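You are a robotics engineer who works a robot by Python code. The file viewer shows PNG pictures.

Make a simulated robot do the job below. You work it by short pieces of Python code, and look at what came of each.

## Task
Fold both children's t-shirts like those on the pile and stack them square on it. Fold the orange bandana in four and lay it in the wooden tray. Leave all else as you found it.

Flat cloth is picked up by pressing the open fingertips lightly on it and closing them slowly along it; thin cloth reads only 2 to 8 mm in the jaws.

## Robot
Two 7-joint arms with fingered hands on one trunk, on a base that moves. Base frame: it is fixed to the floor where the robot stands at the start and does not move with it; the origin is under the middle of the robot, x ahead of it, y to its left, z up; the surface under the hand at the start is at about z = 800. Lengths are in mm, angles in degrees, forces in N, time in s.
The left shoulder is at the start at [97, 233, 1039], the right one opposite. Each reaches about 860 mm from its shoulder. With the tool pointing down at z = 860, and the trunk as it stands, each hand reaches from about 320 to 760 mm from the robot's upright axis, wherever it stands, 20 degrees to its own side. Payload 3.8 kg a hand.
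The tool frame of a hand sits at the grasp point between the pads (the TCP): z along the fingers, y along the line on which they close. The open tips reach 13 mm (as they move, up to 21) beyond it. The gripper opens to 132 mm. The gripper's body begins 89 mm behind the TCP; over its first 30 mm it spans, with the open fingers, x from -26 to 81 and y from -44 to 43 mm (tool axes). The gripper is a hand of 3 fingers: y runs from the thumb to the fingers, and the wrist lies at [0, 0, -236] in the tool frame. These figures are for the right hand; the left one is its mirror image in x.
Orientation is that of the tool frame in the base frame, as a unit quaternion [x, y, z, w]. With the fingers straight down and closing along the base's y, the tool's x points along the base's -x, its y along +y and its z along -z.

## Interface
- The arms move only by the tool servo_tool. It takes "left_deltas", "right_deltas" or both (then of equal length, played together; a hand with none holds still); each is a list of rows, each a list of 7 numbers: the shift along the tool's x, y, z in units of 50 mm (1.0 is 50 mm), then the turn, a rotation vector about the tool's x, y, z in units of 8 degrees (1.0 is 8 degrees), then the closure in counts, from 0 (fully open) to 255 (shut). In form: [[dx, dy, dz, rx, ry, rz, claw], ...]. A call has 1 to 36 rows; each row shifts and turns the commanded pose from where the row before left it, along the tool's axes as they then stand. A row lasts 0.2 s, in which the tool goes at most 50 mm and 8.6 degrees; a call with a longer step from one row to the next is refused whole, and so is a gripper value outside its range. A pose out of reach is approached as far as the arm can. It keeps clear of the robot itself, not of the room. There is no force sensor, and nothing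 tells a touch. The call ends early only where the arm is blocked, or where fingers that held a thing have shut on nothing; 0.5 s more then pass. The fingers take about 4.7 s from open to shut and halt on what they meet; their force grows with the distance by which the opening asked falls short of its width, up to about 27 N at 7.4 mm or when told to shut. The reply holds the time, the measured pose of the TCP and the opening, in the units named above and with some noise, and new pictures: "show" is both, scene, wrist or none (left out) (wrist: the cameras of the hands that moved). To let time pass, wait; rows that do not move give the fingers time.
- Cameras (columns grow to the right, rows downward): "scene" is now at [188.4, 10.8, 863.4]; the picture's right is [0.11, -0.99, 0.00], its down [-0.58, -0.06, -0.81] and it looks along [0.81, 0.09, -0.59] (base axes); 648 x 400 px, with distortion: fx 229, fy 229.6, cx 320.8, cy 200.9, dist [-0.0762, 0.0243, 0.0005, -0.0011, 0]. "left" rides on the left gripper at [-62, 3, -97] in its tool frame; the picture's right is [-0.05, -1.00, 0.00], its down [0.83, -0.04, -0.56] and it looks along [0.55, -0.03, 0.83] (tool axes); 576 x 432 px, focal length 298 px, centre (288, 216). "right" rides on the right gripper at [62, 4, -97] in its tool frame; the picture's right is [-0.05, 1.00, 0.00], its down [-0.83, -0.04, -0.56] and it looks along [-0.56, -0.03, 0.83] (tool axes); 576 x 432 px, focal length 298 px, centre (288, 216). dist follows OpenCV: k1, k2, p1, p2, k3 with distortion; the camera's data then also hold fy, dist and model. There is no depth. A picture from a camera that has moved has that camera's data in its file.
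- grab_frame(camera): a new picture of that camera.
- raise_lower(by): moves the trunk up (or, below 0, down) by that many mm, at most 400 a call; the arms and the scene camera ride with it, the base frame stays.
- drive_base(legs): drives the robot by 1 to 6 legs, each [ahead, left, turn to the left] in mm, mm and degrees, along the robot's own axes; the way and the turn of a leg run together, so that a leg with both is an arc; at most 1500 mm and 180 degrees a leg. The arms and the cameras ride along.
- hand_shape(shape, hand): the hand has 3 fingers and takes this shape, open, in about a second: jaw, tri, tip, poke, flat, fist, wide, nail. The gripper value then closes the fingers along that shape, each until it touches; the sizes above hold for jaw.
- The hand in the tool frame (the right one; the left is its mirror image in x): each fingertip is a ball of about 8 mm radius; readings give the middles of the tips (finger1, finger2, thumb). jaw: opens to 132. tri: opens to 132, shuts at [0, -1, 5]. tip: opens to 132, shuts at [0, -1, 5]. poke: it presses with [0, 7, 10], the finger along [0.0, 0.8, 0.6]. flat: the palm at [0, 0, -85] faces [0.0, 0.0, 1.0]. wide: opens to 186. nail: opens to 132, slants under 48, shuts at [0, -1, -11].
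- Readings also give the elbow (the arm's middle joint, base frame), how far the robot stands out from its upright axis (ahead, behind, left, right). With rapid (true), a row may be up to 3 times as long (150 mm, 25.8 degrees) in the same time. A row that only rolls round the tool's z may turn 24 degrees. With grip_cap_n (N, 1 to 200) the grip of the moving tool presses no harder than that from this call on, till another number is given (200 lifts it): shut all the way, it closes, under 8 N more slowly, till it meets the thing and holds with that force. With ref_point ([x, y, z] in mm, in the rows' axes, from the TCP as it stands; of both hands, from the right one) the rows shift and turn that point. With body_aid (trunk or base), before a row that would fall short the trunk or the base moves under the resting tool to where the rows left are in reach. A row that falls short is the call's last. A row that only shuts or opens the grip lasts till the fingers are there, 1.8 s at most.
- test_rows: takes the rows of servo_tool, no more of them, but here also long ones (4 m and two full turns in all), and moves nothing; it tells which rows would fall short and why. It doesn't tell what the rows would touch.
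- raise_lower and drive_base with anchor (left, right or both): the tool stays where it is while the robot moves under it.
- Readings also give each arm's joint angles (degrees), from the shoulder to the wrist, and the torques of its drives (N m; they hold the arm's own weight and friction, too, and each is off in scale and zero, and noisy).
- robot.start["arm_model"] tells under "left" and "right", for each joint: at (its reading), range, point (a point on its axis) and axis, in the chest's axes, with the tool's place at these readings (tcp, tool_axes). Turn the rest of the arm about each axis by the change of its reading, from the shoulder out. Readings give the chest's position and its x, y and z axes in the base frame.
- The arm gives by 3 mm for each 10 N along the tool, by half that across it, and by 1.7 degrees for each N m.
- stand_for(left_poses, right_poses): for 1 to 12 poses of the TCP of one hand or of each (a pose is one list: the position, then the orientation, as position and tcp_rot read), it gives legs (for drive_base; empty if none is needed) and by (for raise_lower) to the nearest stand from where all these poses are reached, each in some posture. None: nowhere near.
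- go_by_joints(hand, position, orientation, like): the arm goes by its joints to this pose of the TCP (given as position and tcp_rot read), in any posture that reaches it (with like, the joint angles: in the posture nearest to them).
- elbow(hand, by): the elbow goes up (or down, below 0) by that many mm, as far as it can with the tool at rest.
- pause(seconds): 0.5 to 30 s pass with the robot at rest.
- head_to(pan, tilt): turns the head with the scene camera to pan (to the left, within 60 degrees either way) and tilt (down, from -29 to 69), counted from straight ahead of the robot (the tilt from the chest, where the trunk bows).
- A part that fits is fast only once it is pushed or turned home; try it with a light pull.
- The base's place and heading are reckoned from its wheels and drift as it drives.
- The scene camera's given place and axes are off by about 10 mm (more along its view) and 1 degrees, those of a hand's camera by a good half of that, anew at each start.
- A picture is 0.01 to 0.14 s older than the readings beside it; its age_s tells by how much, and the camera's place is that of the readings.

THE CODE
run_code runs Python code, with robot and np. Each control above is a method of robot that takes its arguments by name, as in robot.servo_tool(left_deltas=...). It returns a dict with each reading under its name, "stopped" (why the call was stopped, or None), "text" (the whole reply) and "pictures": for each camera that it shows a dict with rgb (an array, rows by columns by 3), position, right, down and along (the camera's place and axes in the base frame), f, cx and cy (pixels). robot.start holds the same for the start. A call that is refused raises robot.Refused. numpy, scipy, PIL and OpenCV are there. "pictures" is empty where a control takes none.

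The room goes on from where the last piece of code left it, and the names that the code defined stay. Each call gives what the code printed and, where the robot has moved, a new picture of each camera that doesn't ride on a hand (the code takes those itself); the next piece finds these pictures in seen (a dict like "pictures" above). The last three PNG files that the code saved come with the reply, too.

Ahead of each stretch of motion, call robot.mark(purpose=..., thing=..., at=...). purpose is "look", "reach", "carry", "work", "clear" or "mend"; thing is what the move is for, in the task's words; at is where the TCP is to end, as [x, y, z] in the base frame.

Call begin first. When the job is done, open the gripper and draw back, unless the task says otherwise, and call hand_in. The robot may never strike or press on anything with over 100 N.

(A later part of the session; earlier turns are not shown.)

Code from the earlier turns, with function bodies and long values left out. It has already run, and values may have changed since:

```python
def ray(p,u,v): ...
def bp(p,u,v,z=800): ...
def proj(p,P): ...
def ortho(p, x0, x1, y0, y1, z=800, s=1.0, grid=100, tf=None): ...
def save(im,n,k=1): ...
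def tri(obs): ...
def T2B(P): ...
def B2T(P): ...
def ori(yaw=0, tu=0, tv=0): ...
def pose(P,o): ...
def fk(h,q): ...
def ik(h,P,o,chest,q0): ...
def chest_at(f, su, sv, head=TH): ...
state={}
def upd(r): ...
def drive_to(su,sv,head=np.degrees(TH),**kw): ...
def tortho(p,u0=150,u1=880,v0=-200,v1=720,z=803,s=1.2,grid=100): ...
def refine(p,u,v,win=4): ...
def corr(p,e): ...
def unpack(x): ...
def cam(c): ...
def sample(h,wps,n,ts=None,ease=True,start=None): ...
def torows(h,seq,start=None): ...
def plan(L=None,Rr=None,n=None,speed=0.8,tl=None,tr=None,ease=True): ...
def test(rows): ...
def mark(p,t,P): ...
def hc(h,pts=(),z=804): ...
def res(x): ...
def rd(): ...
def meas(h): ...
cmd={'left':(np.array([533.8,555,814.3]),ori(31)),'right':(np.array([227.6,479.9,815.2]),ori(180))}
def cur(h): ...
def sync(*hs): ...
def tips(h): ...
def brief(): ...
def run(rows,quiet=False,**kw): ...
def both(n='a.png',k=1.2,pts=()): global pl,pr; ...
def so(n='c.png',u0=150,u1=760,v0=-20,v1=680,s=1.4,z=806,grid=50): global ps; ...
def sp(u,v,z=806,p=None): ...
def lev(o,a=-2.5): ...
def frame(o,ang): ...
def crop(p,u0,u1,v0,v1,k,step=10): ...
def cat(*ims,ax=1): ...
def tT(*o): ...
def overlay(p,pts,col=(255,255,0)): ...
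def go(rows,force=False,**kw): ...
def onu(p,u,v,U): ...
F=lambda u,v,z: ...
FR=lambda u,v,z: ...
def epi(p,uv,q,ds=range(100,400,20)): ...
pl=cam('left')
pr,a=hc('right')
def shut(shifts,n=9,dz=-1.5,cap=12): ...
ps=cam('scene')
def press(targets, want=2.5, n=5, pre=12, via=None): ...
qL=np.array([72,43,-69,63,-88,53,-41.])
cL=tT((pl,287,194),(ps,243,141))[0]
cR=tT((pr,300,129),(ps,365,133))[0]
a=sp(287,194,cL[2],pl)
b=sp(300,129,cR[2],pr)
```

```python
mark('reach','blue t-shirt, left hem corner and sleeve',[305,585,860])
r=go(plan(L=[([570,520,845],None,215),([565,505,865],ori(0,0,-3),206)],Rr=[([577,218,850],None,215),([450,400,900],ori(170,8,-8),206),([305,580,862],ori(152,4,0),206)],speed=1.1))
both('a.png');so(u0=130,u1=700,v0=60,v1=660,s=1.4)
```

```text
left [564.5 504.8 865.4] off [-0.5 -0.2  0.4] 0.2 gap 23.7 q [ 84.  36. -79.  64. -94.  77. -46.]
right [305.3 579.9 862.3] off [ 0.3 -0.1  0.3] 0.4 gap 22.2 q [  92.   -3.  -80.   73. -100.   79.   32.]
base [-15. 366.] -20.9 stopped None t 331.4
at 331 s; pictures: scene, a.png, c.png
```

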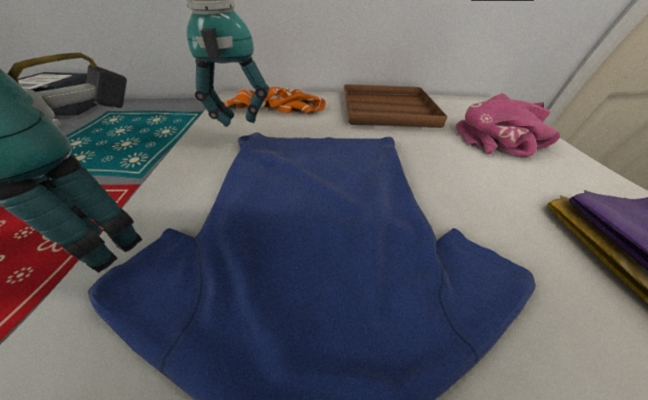

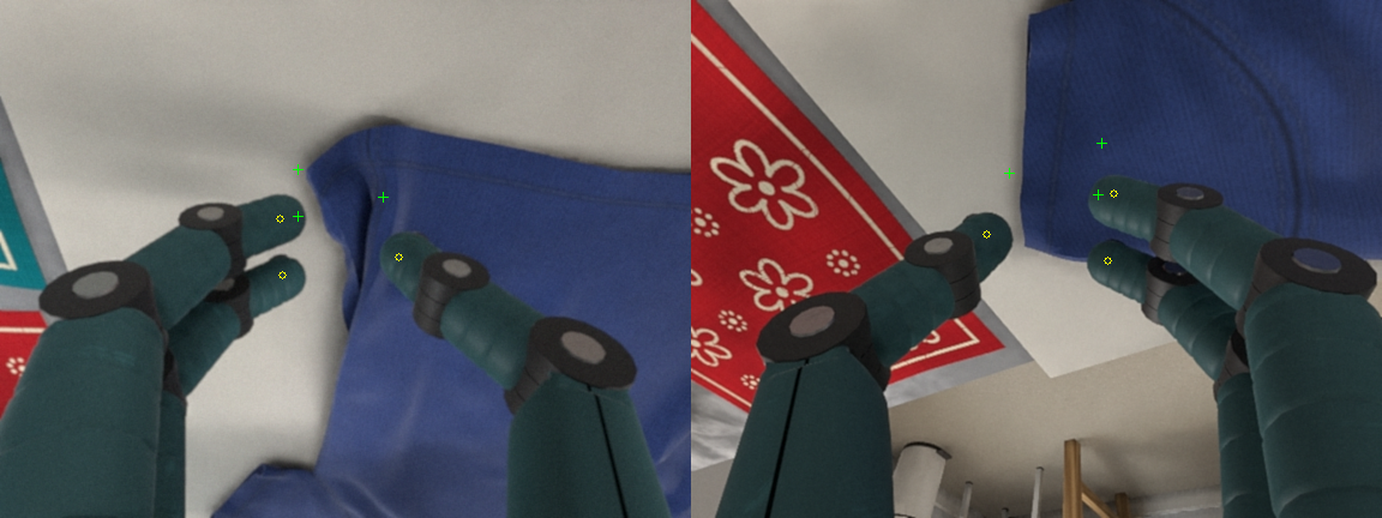

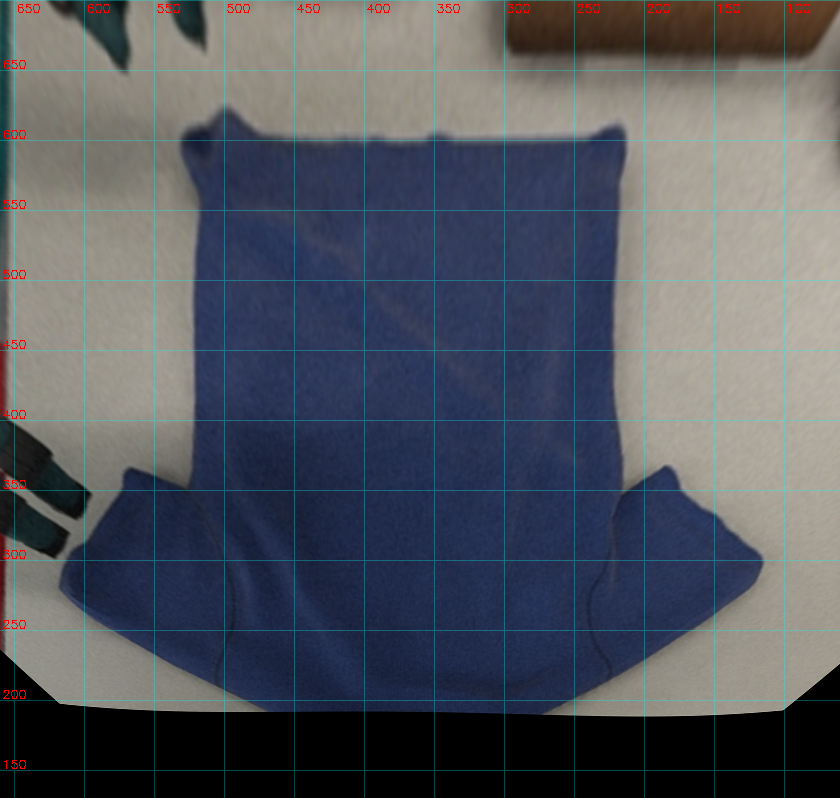

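```python
mark('work','blue t-shirt, pinch left side',[574,492,835])
press({'left':([574,500,819],lev(ori(0),-2),216),'right':([293,575,817],lev(ori(152),-2.5),210)},want=2.8,pre=18)
both('a.png')
shut({'left':[0,-8,0],'right':[-4,-8,0]},n=8,cap=15)
r=run(plan(L=[(cmd['left'][0]+[0,-2,20],)],Rr=[(cmd['right'][0]+[0,-2,22],)],n=3));both('b.png')
```

```text
press {'left': (1.9, 818.1), 'right': (2.5, 816.7)}
gaps {'left': 4.8, 'right': 7.2}
left [574.4 489.9 833.8] off [ 0.4 -0.1 -0.9] 0.1 gap 1.5 q [ 86.  27. -86.  48. -87.  75. -52.]
right [289.6 565.5 834.9] off [0.6 0.5 0.2] 0.3 gap 6.0 q [ 91.  -6. -83.  70. -98.  82.  32.]
base [-15. 366.] -20.9 stopped None t 337.1
at 337 s; pictures: scene, a.png, b.png
```

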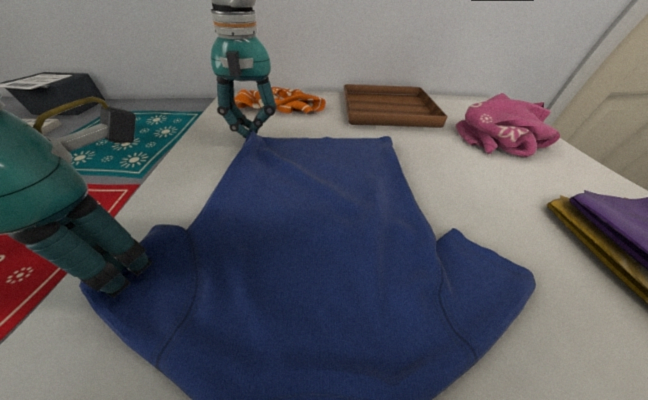

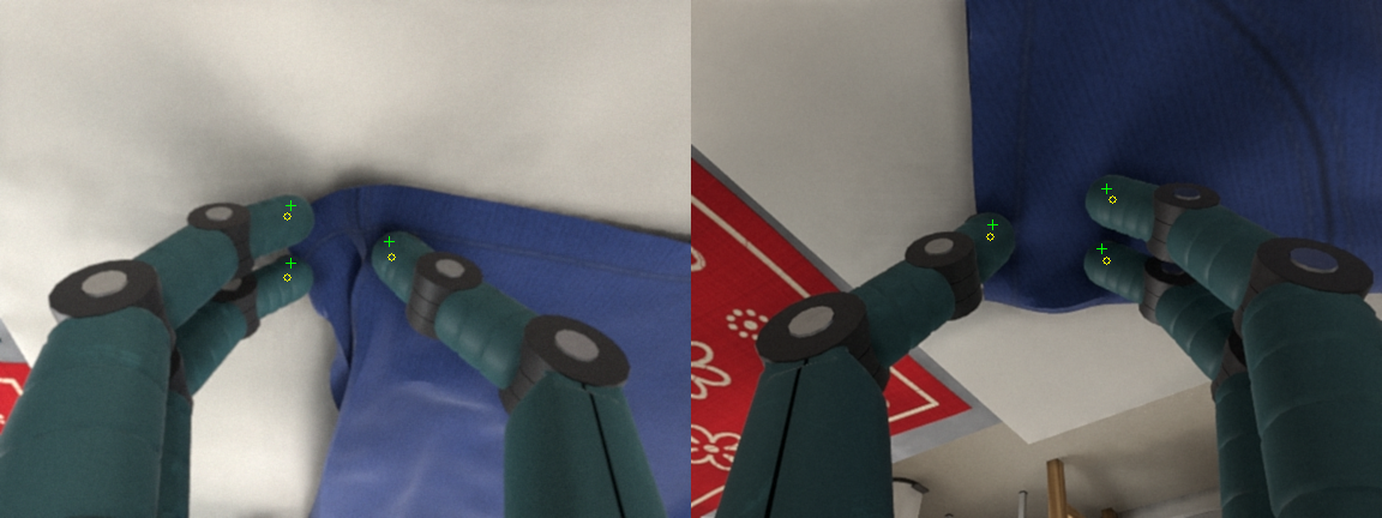

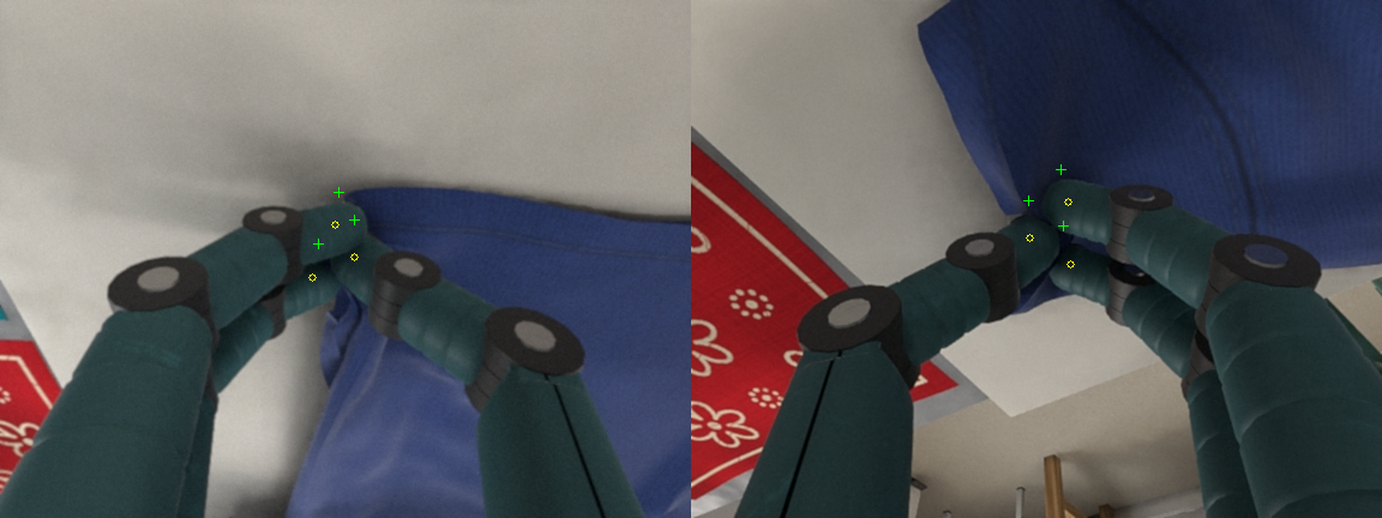

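```python
mark('work','blue t-shirt, fold left side in',[290,372,838])
rows=plan(L=[([576,484,852],ori(0,8,-7)),([577,464,864],ori(0,20,-15)),([577,440,858],ori(0,33,-23)),([577,420,842],ori(0,42,-29))],
 Rr=[([290,535,880],ori(160,10)),([290,470,908],ori(175,26)),([290,408,885],ori(190,42)),([290,372,842],ori(198,54))],n=18,tl=[.25,.5,.75,1],tr=[.25,.5,.75,1])
r=go(rows);so(u0=130,u1=700,v0=60,v1=660,s=1.2);both('a.png')
```

```text
left [577.1 420.2 841.6] off [ 0.1  0.2 -0.4] 0.2 gap 0.6 q [  92.   -3. -110.   36. -115.   86.  -21.]
right [290.6 372.3 842.5] off [0.6 0.3 0.5] 0.2 gap 3.3 q [  61.   57.  -86.  121. -100.   18.  -43.]
base [-15. 366.] -20.9 stopped None t 341.2
at 341 s; pictures: scene, c.png, a.png
```

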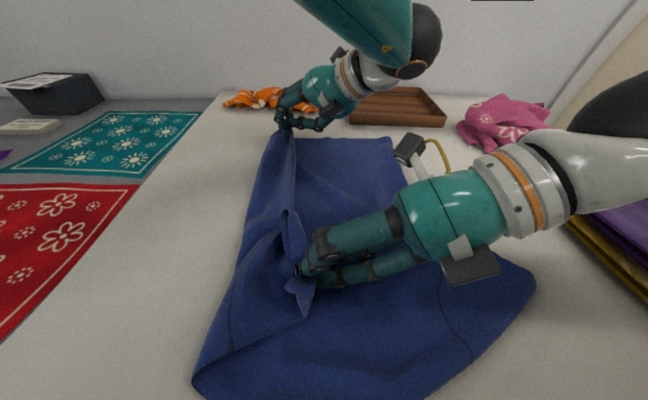

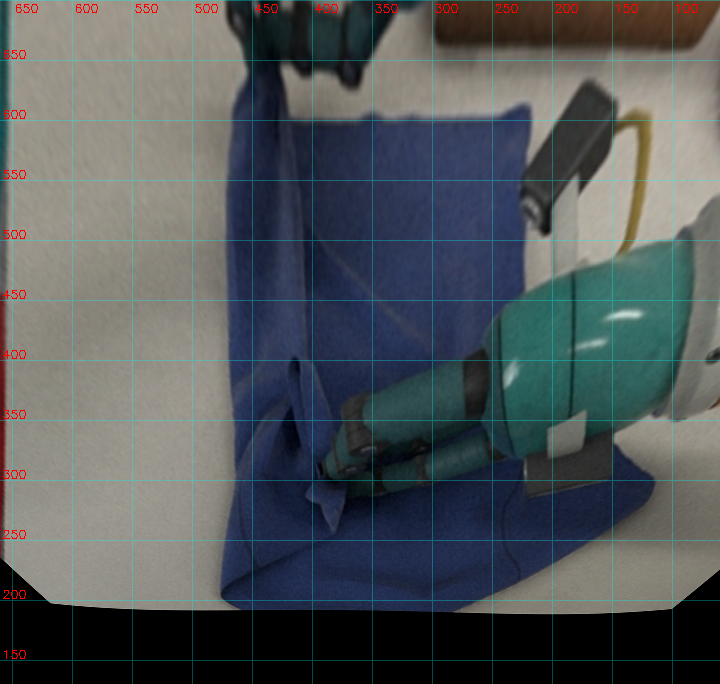

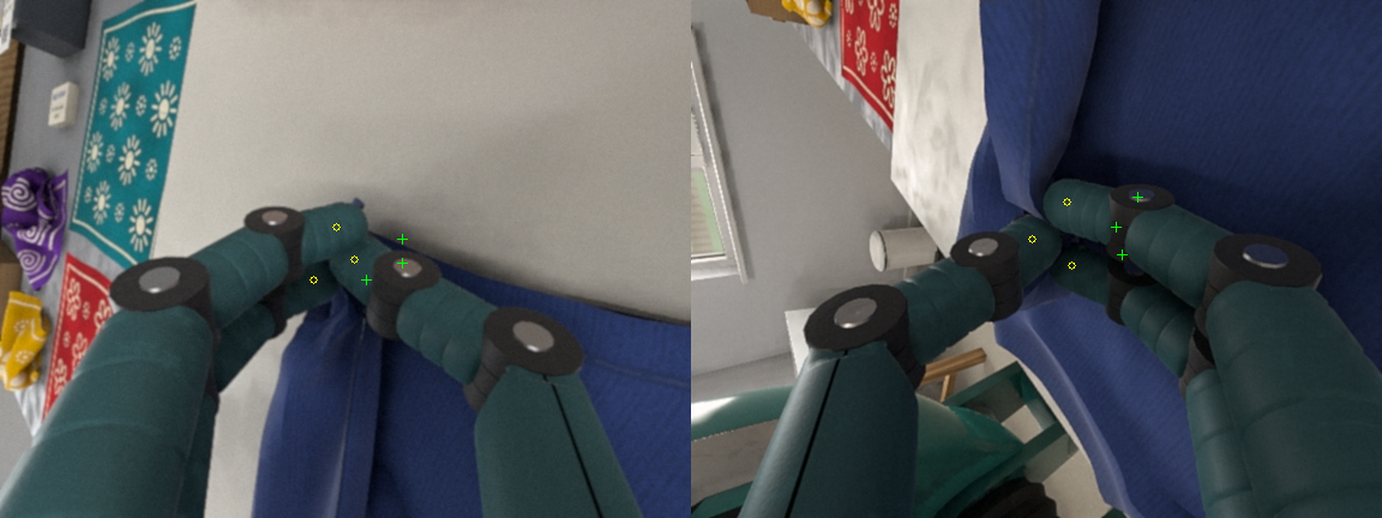

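```python
r=go(plan(L=[([577,410,838],ori(0,42,-30))],Rr=[([296,350,840],ori(198,54))],n=4),quiet=True)
mark('clear','blue t-shirt, left flap',[560,240,880])
rows=plan(L=[([577,400,841],ori(0,38,-31),212),([574,378,846],ori(0,25,-30),208),([540,400,900],ori(0,5,-15),206),([400,330,930],ori(15,0,-5),206),([300,160,865],ori(28,-4,0),208)],
 Rr=[([296,340,843],None,208),([296,305,842],ori(195,42),206),([330,240,900],ori(188,20),206),([470,220,920],ori(182,5,-3),210),([572,240,868],ori(180,0,-5),212)],n=32,tl=[.16,.28,.45,.72,1],tr=[.16,.3,.5,.75,1],ease=False)
r=go(rows);so(u0=130,u1=700,v0=60,v1=660,s=1.2);both('a.png')
```

```text
left [300.1 159.8 864.3] off [ 0.1 -0.2 -0.7] 0.4 gap 24.3 q [ 97.  -1. -86.  76. -93.  74.  34.]
right [572.5 240.1 868.2] off [0.5 0.1 0.2] 0.2 gap 22.2 q [ 91.  35. -91.  62. -85.  69. -45.]
base [-15. 366.] -20.9 stopped None t 349.6
at 350 s; pictures: scene, c.png, a.png
```

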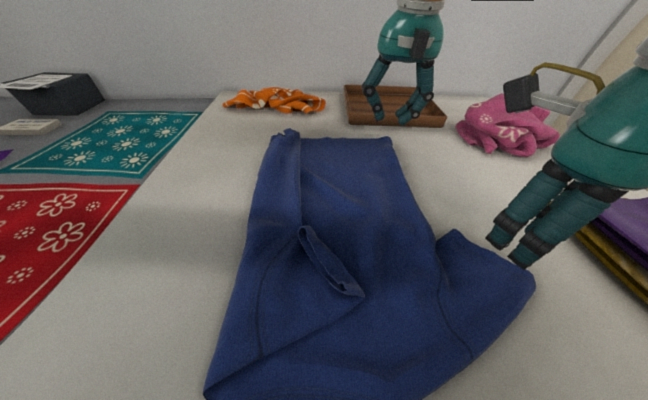

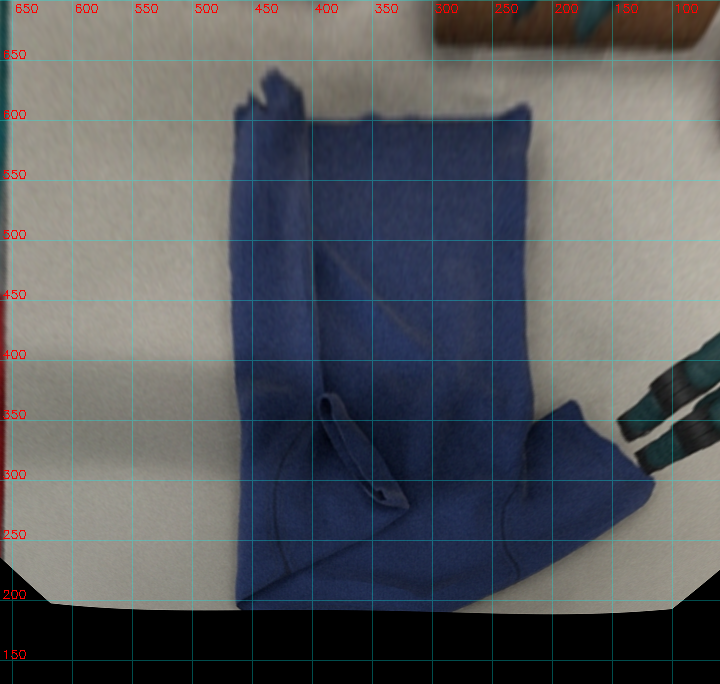

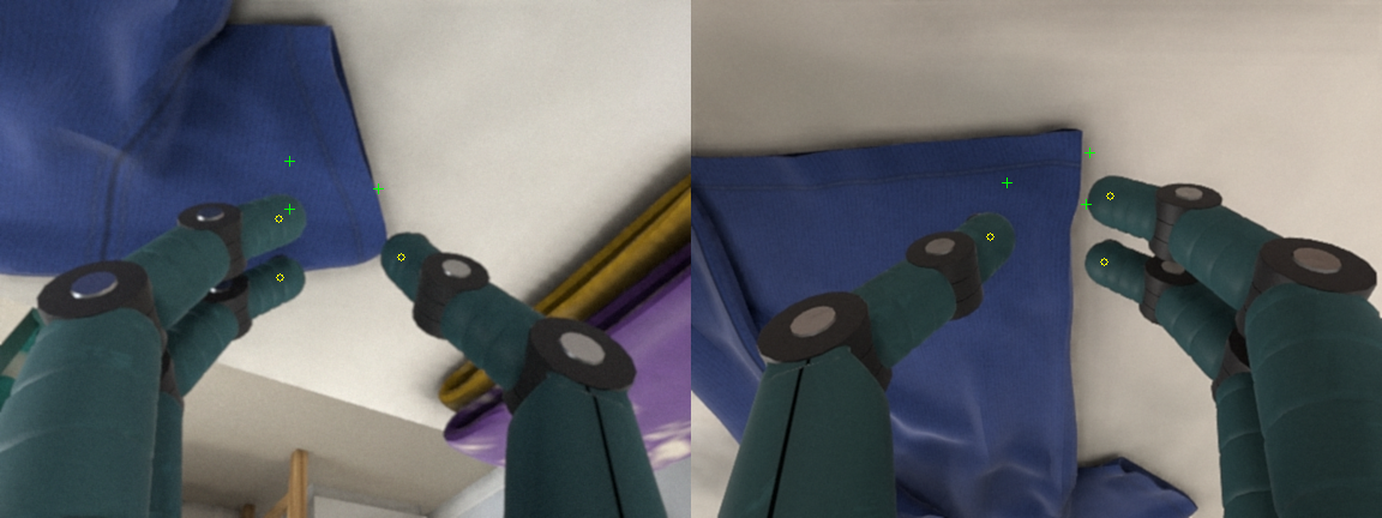

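```python
brief()
both('w.png')
so()
```

```text
left [300.1 159.8 864.3] off [ 0.1 -0.2 -0.7] 0.4 gap 24.3 q [ 97.  -1. -86.  76. -93.  74.  34.]
right [572.5 240.1 868.2] off [0.5 0.1 0.2] 0.2 gap 22.2 q [ 91.  35. -91.  62. -85.  69. -45.]
base [-15. 366.] -20.9 stopped None t 349.6
at 350 s; pictures: w.png, c.png
```

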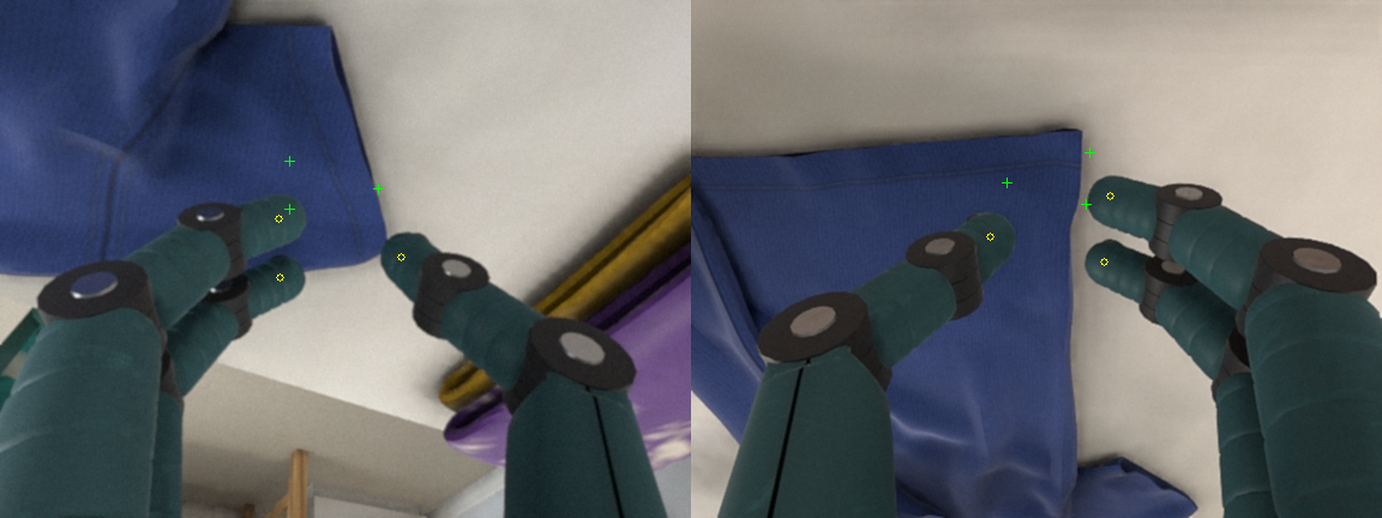

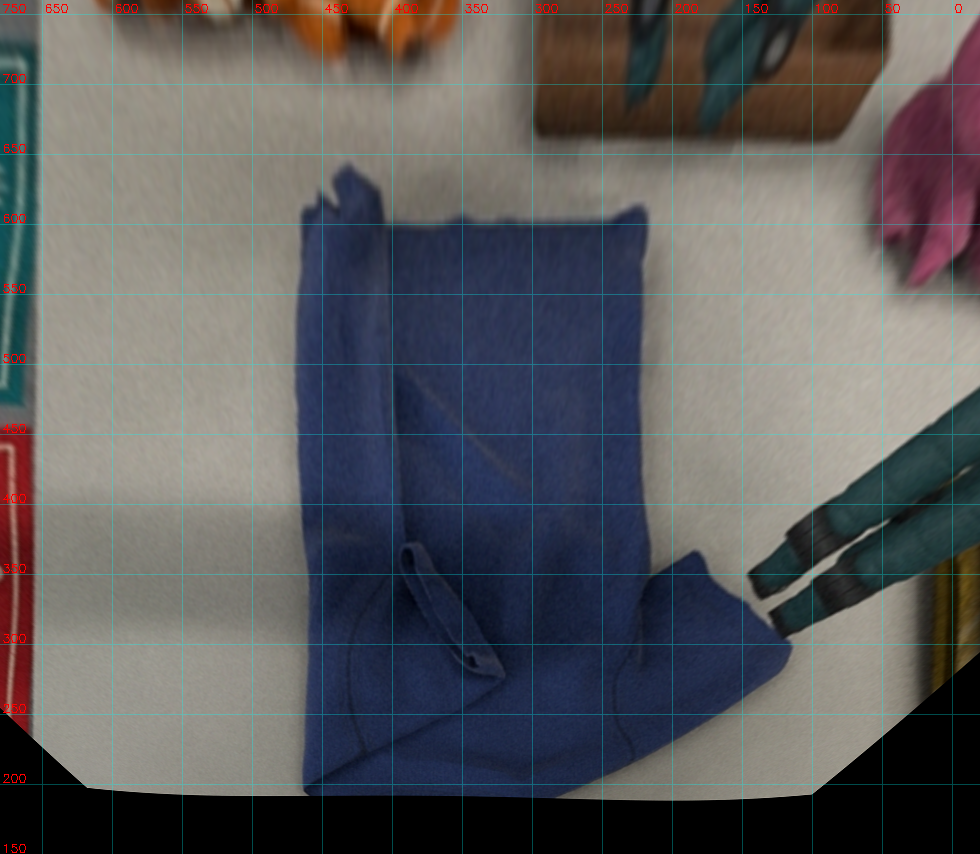

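```python
mark('reach','blue t-shirt',[297,165,819])
press({'left':([297,165,819],lev(ori(30),-2),210),'right':([572,249,817],lev(ori(180),-2.5),214)},want=2.8,pre=18)
print(tips('left').round(1),tips('right').round(1))
both('w.png')
```

```text
press {'left': (2.9, 819.1), 'right': (2.5, 816.7)}
[[297.6 187.1 814.3]
 [276.5 175.5 814.3]
 [308.3 146.5 815.4]] [[585.1 230.4 812. ]
 [560.1 230.8 811.9]
 [572.2 267.9 812.3]]
at 351 s; pictures: scene, w.png
```

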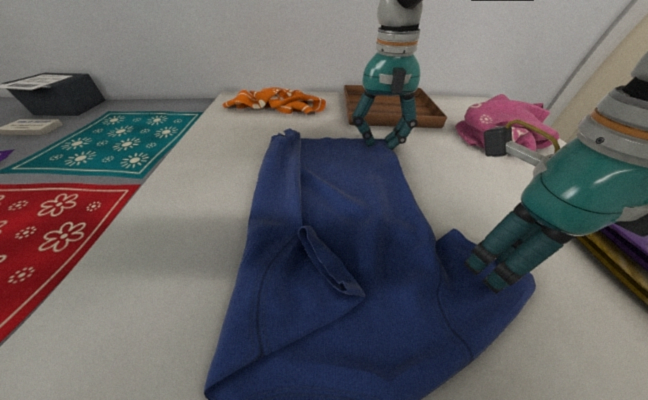

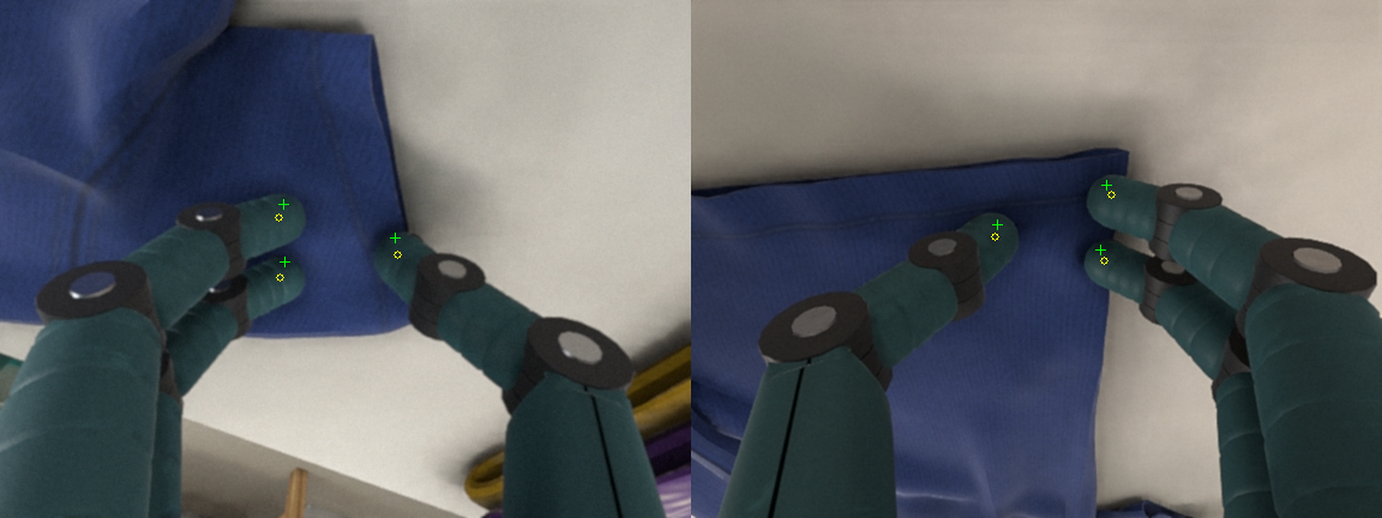

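```python
mark('work','blue t-shirt',[293,175,840])
shut({'left':np.array([-4,7.]),'right':np.array([0,8.])},n=8,cap=15)
go(plan(L=[(cmd['left'][0]+[-2,6,24],)],Rr=[(cmd['right'][0]+[0,3,20],)],n=3))
both('w.png')
```

```text
gaps {'left': 7.2, 'right': 7.2}
left [291.4 178.  839.3] off [ 0.4 -0.   0.6] 0.3 gap 6.9 q [ 96.  -3. -88.  74. -92.  76.  36.]
right [572.7 259.8 832.7] off [ 0.7 -0.2  0. ] 0.4 gap 3.9 q [ 89.  24. -91.  46. -83.  73. -51.]
base [-15. 366.] -20.9 stopped None t 354.6
at 355 s; pictures: scene, w.png
```

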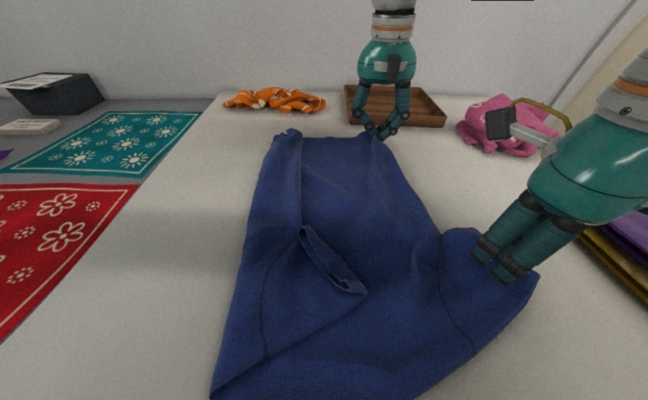

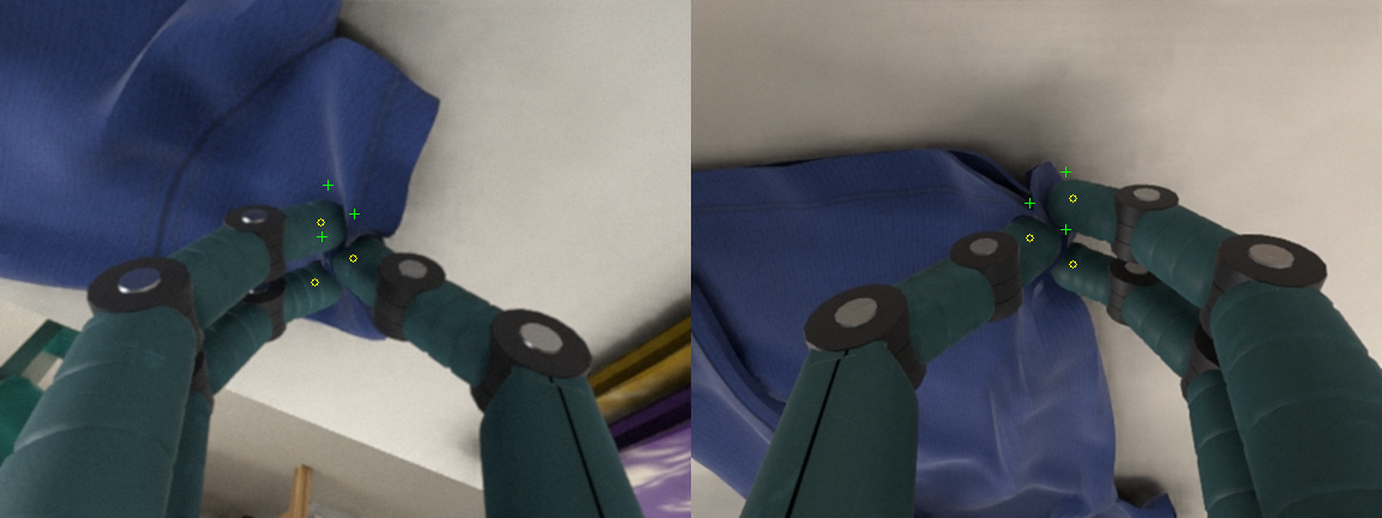

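```python
mark('work','blue t-shirt',[296,390,842])
L=[([291,205,880],ori(22,-10)),([292,275,908],ori(5,-25)),([294,345,885],ori(-10,-43)),([296,390,844],ori(-18,-54))]
Rr=[([573,268,850],ori(180,-8,-8)),([574,288,864],ori(180,-20,-15)),([576,313,856],ori(180,-33,-24)),([577,330,838],ori(180,-42,-30))]
rows=plan(L=L,Rr=Rr,speed=0.7,tl=[1,2,3,4],tr=[1,2,3,4])
print(len(rows['left']))
go(rows)
both('w.png');so()
```

```text
17
left [291.2 204.6 879.9] off [ 0.2 -0.4 -0.1] 0.4 gap 6.9 q [ 96.  12. -86.  95. -97.  68.  36.]
right [573.4 268.3 849.6] off [ 0.4  0.3 -0.4] 0.3 gap 3.9 q [ 92.  27. -96.  59. -91.  70. -37.]
base [-15. 366.] -20.9 stopped None t 358.3
at 358 s; pictures: scene, w.png, c.png
```

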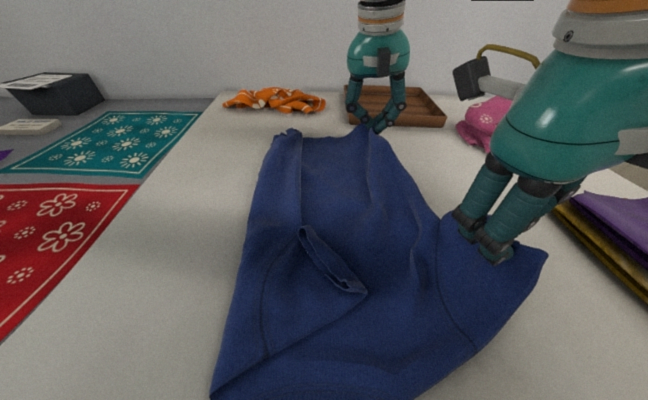

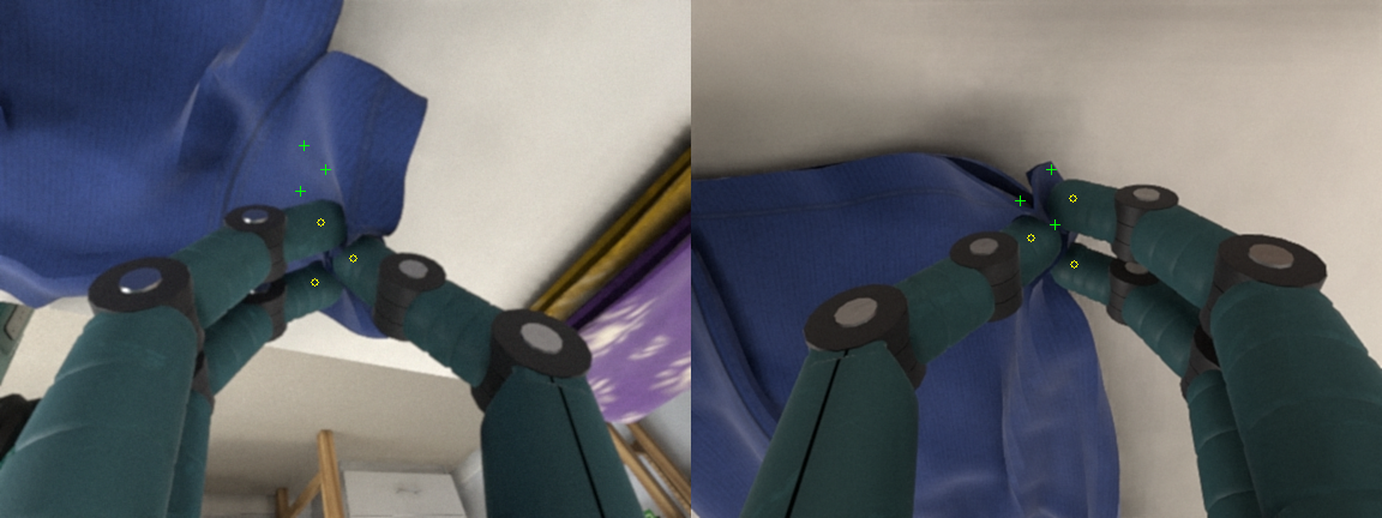

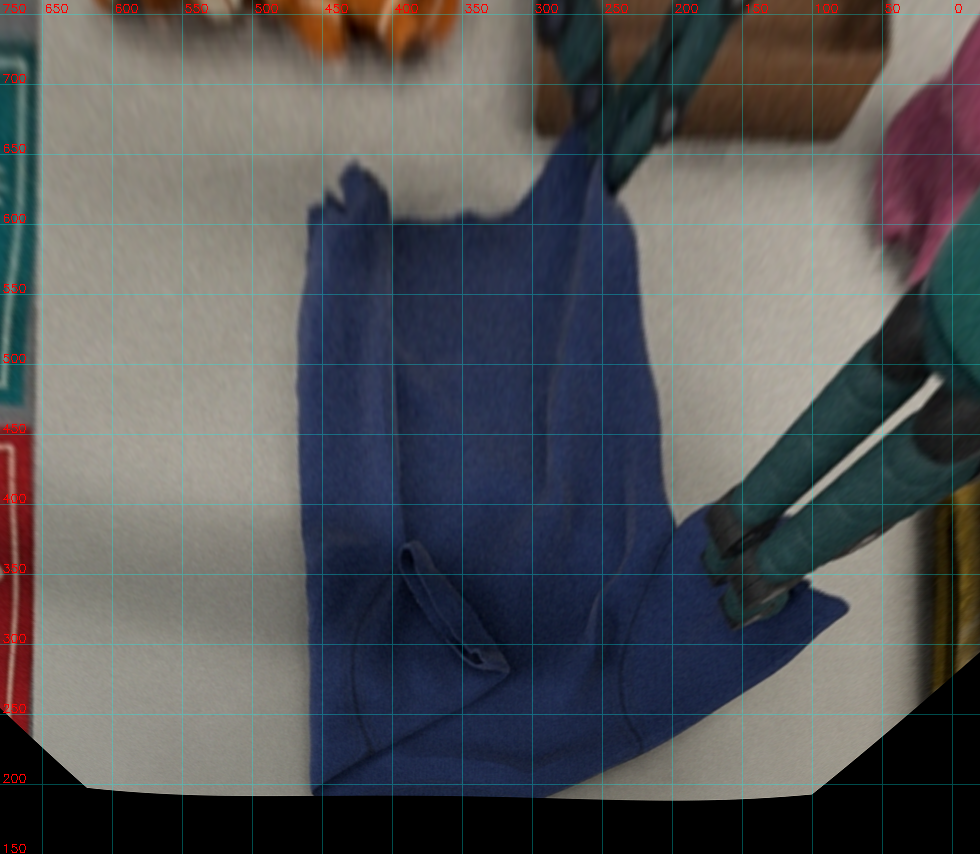

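```python
rows=plan(L=L[1:],Rr=Rr[1:],speed=0.7,tl=[0.36,0.7,1],tr=[0.36,0.7,1])
print(len(rows['left']))
go(rows)
both('w.png');so()
```

```text
14
left [295.2 389.7 845.3] off [-0.8 -0.3  1.3] 0.2 gap 6.3 q [ 70.  62. -98. 122. -82.   9. -58.]
right [576.8 329.9 837.2] off [-0.2 -0.1 -0.8] 0.3 gap 3.9 q [  91.  -10. -115.   27. -110.   84.  -23.]
base [-15. 366.] -20.9 stopped None t 362.2
at 362 s; pictures: scene, w.png, c.png
```

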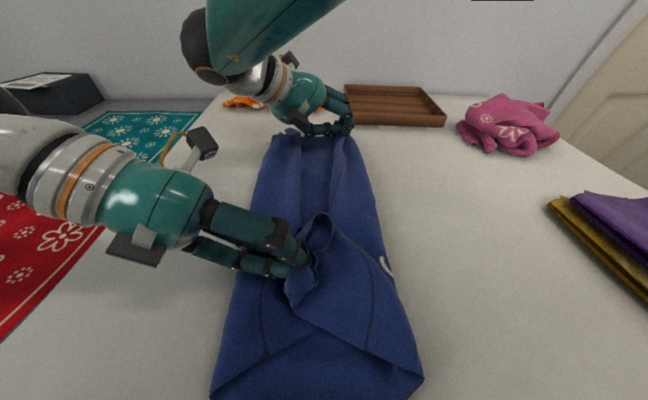

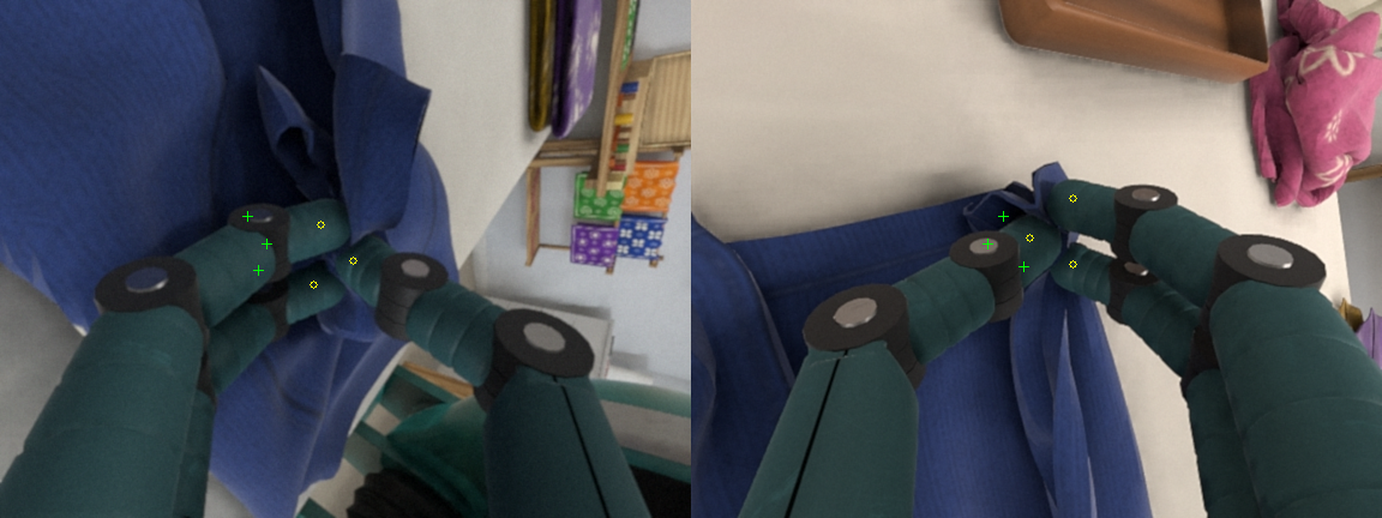

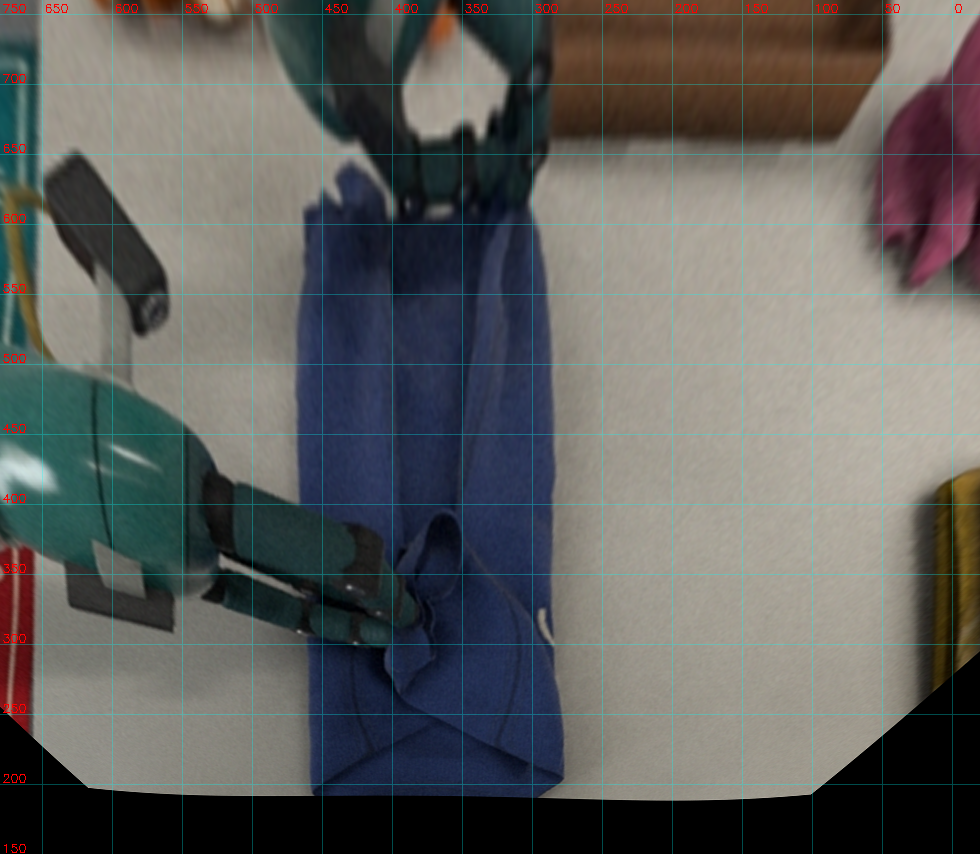

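```python
mark('clear','blue t-shirt',[296,428,860])
rows=plan(L=[([296,398,843],None,208),([296,428,847],None,205)],Rr=[([577,333,836],None,212),([577,360,840],None,208)],n=9,tl=[0.55,1],tr=[0.55,1],ease=False)
go(rows,quiet=True)
mark('reach','blue t-shirt',[232,368,870])
L=[([285,435,885],ori(-12,-38),190),([232,372,872],ori(0,0,5),60)]
Rr=[([570,362,875],ori(170,-30,-25),200),([545,300,900],ori(110,0,-10),190)]
rows=plan(L=L,Rr=Rr,speed=0.9,tl=[0.3,1],tr=[0.3,1])
print(len(rows['left']))
go(rows)
both('w.png');so()
```

```text
NOT RUN: right hand would fall short: row 8, 9 (row 8: the arm is stretched; short by 8.0 mm and 0.0 degrees; the last pose is in reach with the trunk moved by -100.0 mm; with body_aid the robot looks for a place from which the rows are in reach)
left 
Traceback (most recent call last):
  File "code110", line 3, in <module>
    go(rows,quiet=True)
    ~~^^^^^^^^^^^^^^^^^
  File "code41", line 7, in go
    print('NOT RUN:',t['text'].split('fingertips at')[0][:600]);raise SystemExit
                                                                ^^^^^^^^^^^^^^^^
SystemExit
at 362 s; pictures: scene
```

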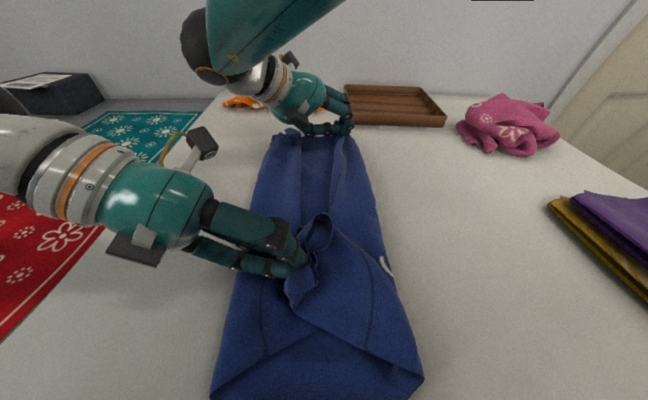

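```python
mark('clear','blue t-shirt',[296,428,860])
rows=plan(L=[([296,398,843],None,208),([296,428,847],None,205)],Rr=[([577,333,836],ori(180,-40,-32),212),([576,360,841],ori(180,-35,-35),208)],n=9,tl=[0.55,1],tr=[0.55,1],ease=False)
go(rows,quiet=True)
mark('reach','blue t-shirt',[232,368,870])
L=[([285,435,885],ori(-12,-38),190),([232,372,872],ori(0,0,5),60)]
Rr=[([566,362,880],ori(170,-25,-30),200),([545,300,900],ori(110,0,-10),190)]
rows=plan(L=L,Rr=Rr,speed=0.9,tl=[0.3,1],tr=[0.3,1])
print(len(rows['left']))
go(rows)
both('w.png');so()
```

```text
16
left [230.9 370.9 872.4] off [-1.1 -1.1  0.4] 0.3 gap 99.6 q [102.  31. -99. 124. -92.  64.  22.]
right [545.2 299.7 899.6] off [ 0.2 -0.3 -0.4] 0.2 gap 31.2 q [ 95.  35. -90.  76. -92.  70.  41.]
base [-15. 366.] -20.9 stopped None t 368.3
at 368 s; pictures: scene, w.png, c.png
```

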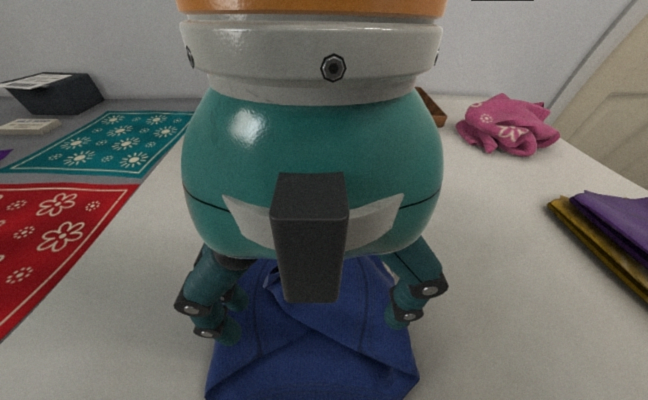

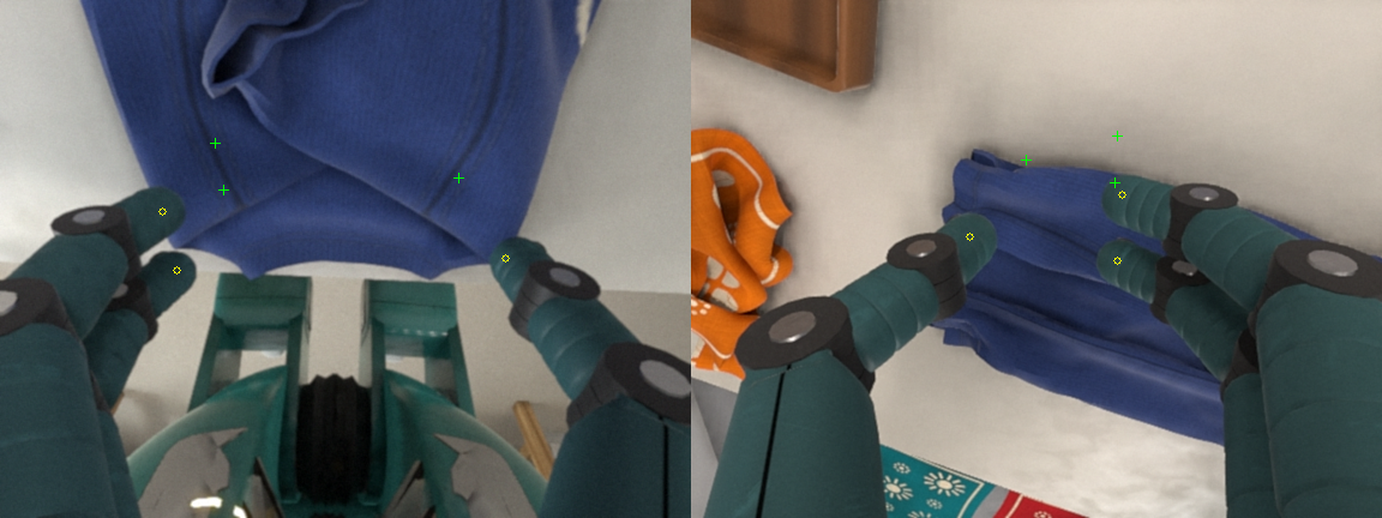

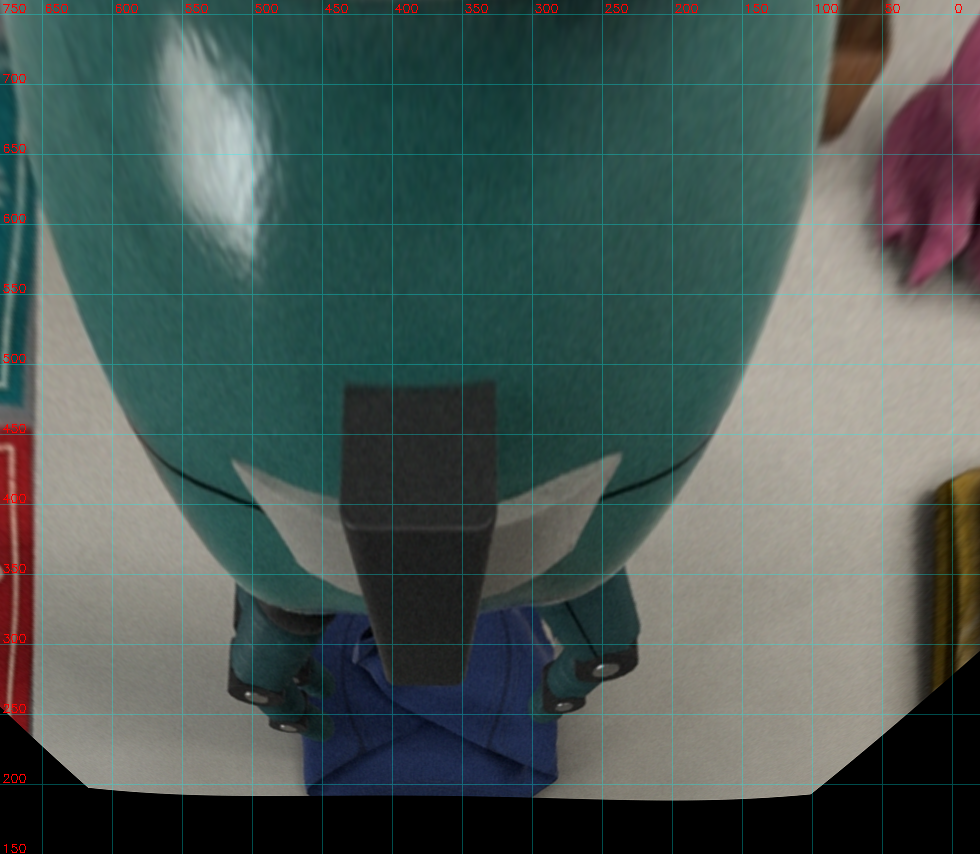

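```python
a=tortho(pl,130,400,250,490,z=806,s=2.5,grid=20)
b=tortho(pr,400,670,250,490,z=808,s=2.5,grid=20)
save(cat(a,b),'a.png')
print(state['text'][:3000])
```

```text
Traceback (most recent call last):
  File "code112", line 4, in <module>
    print(state['text'][:3000])
          ~~~~~^^^^^^^^
KeyError: 'text'
at 368 s; pictures: a.png
```

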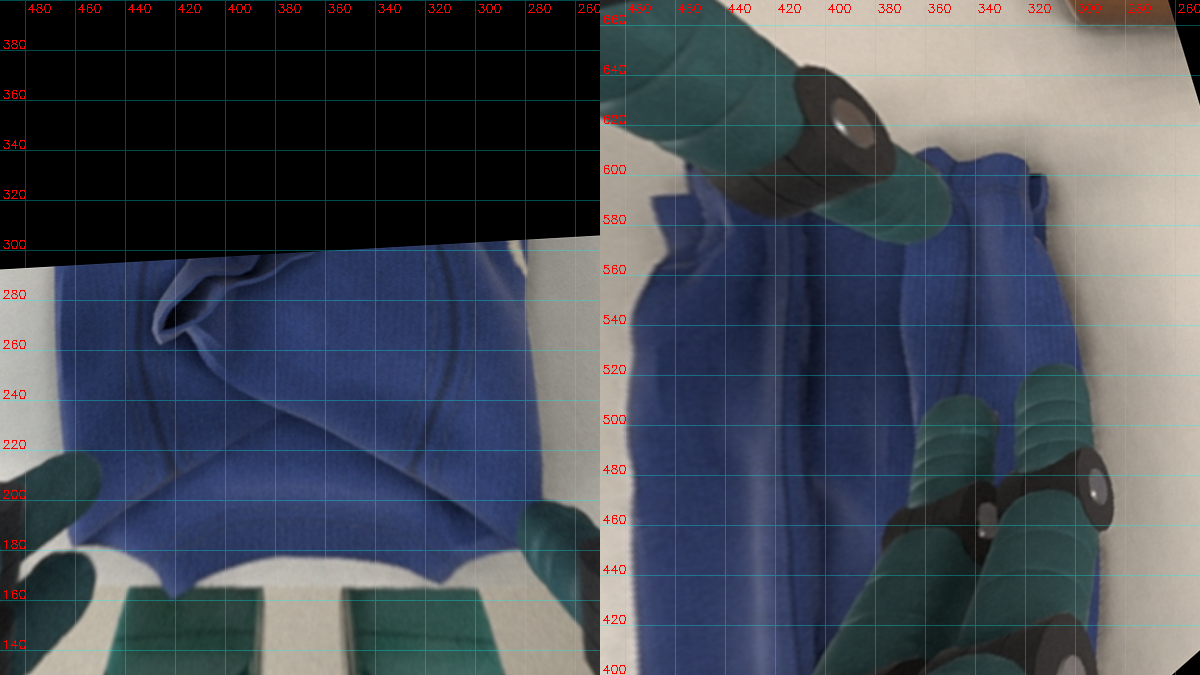

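```python
print(tips('left').round(1),meas('left')[0])
o=lev(ori(0,0,3),-0.5)
rows=plan(L=[([232,371,822],o,50),([186,371,822],lev(ori(0,0,8),-0.5))])
t=robot.test_rows(left_deltas=rows['left']);print(t['text'][:400])
print(state.keys())
```

```text
[[242.2 428.6 865.5]
 [218.3 428.8 866.7]
 [231.3 312.1 867.7]] [230.9 370.9 872.4]
every row is in reach
left fingertips at the last pose, as now bent (base frame): [[336.0, 330.0, 815.0], [314.0, 339.0, 819.0], [284.0, 225.0, 817.0]]
dict_keys(['robot x, y, heading', 'stopped', 'clock', 'left_position', 'left_tcp_rot', 'left_finger_gap', 'left_shape', 'left_fingertips', 'left_joint angles', 'left_joint torques', 'left_elbow', 'right_position', 'right_tcp_rot', 'right_finger_gap', 'right_shape', 'right_fingertips', 'right_joint angles', 'right_joint torques', 'right_elbow', 'trunk travel left (down, up)', 'stands out', 'chest position', 'chest axes', 'head pan, tilt', "left joints allow a turn about the tool's z of", "right joints allow a turn about the tool's z of", 'stopped in row 3 (right hand)'])
at 368 s; pictures: scene
```

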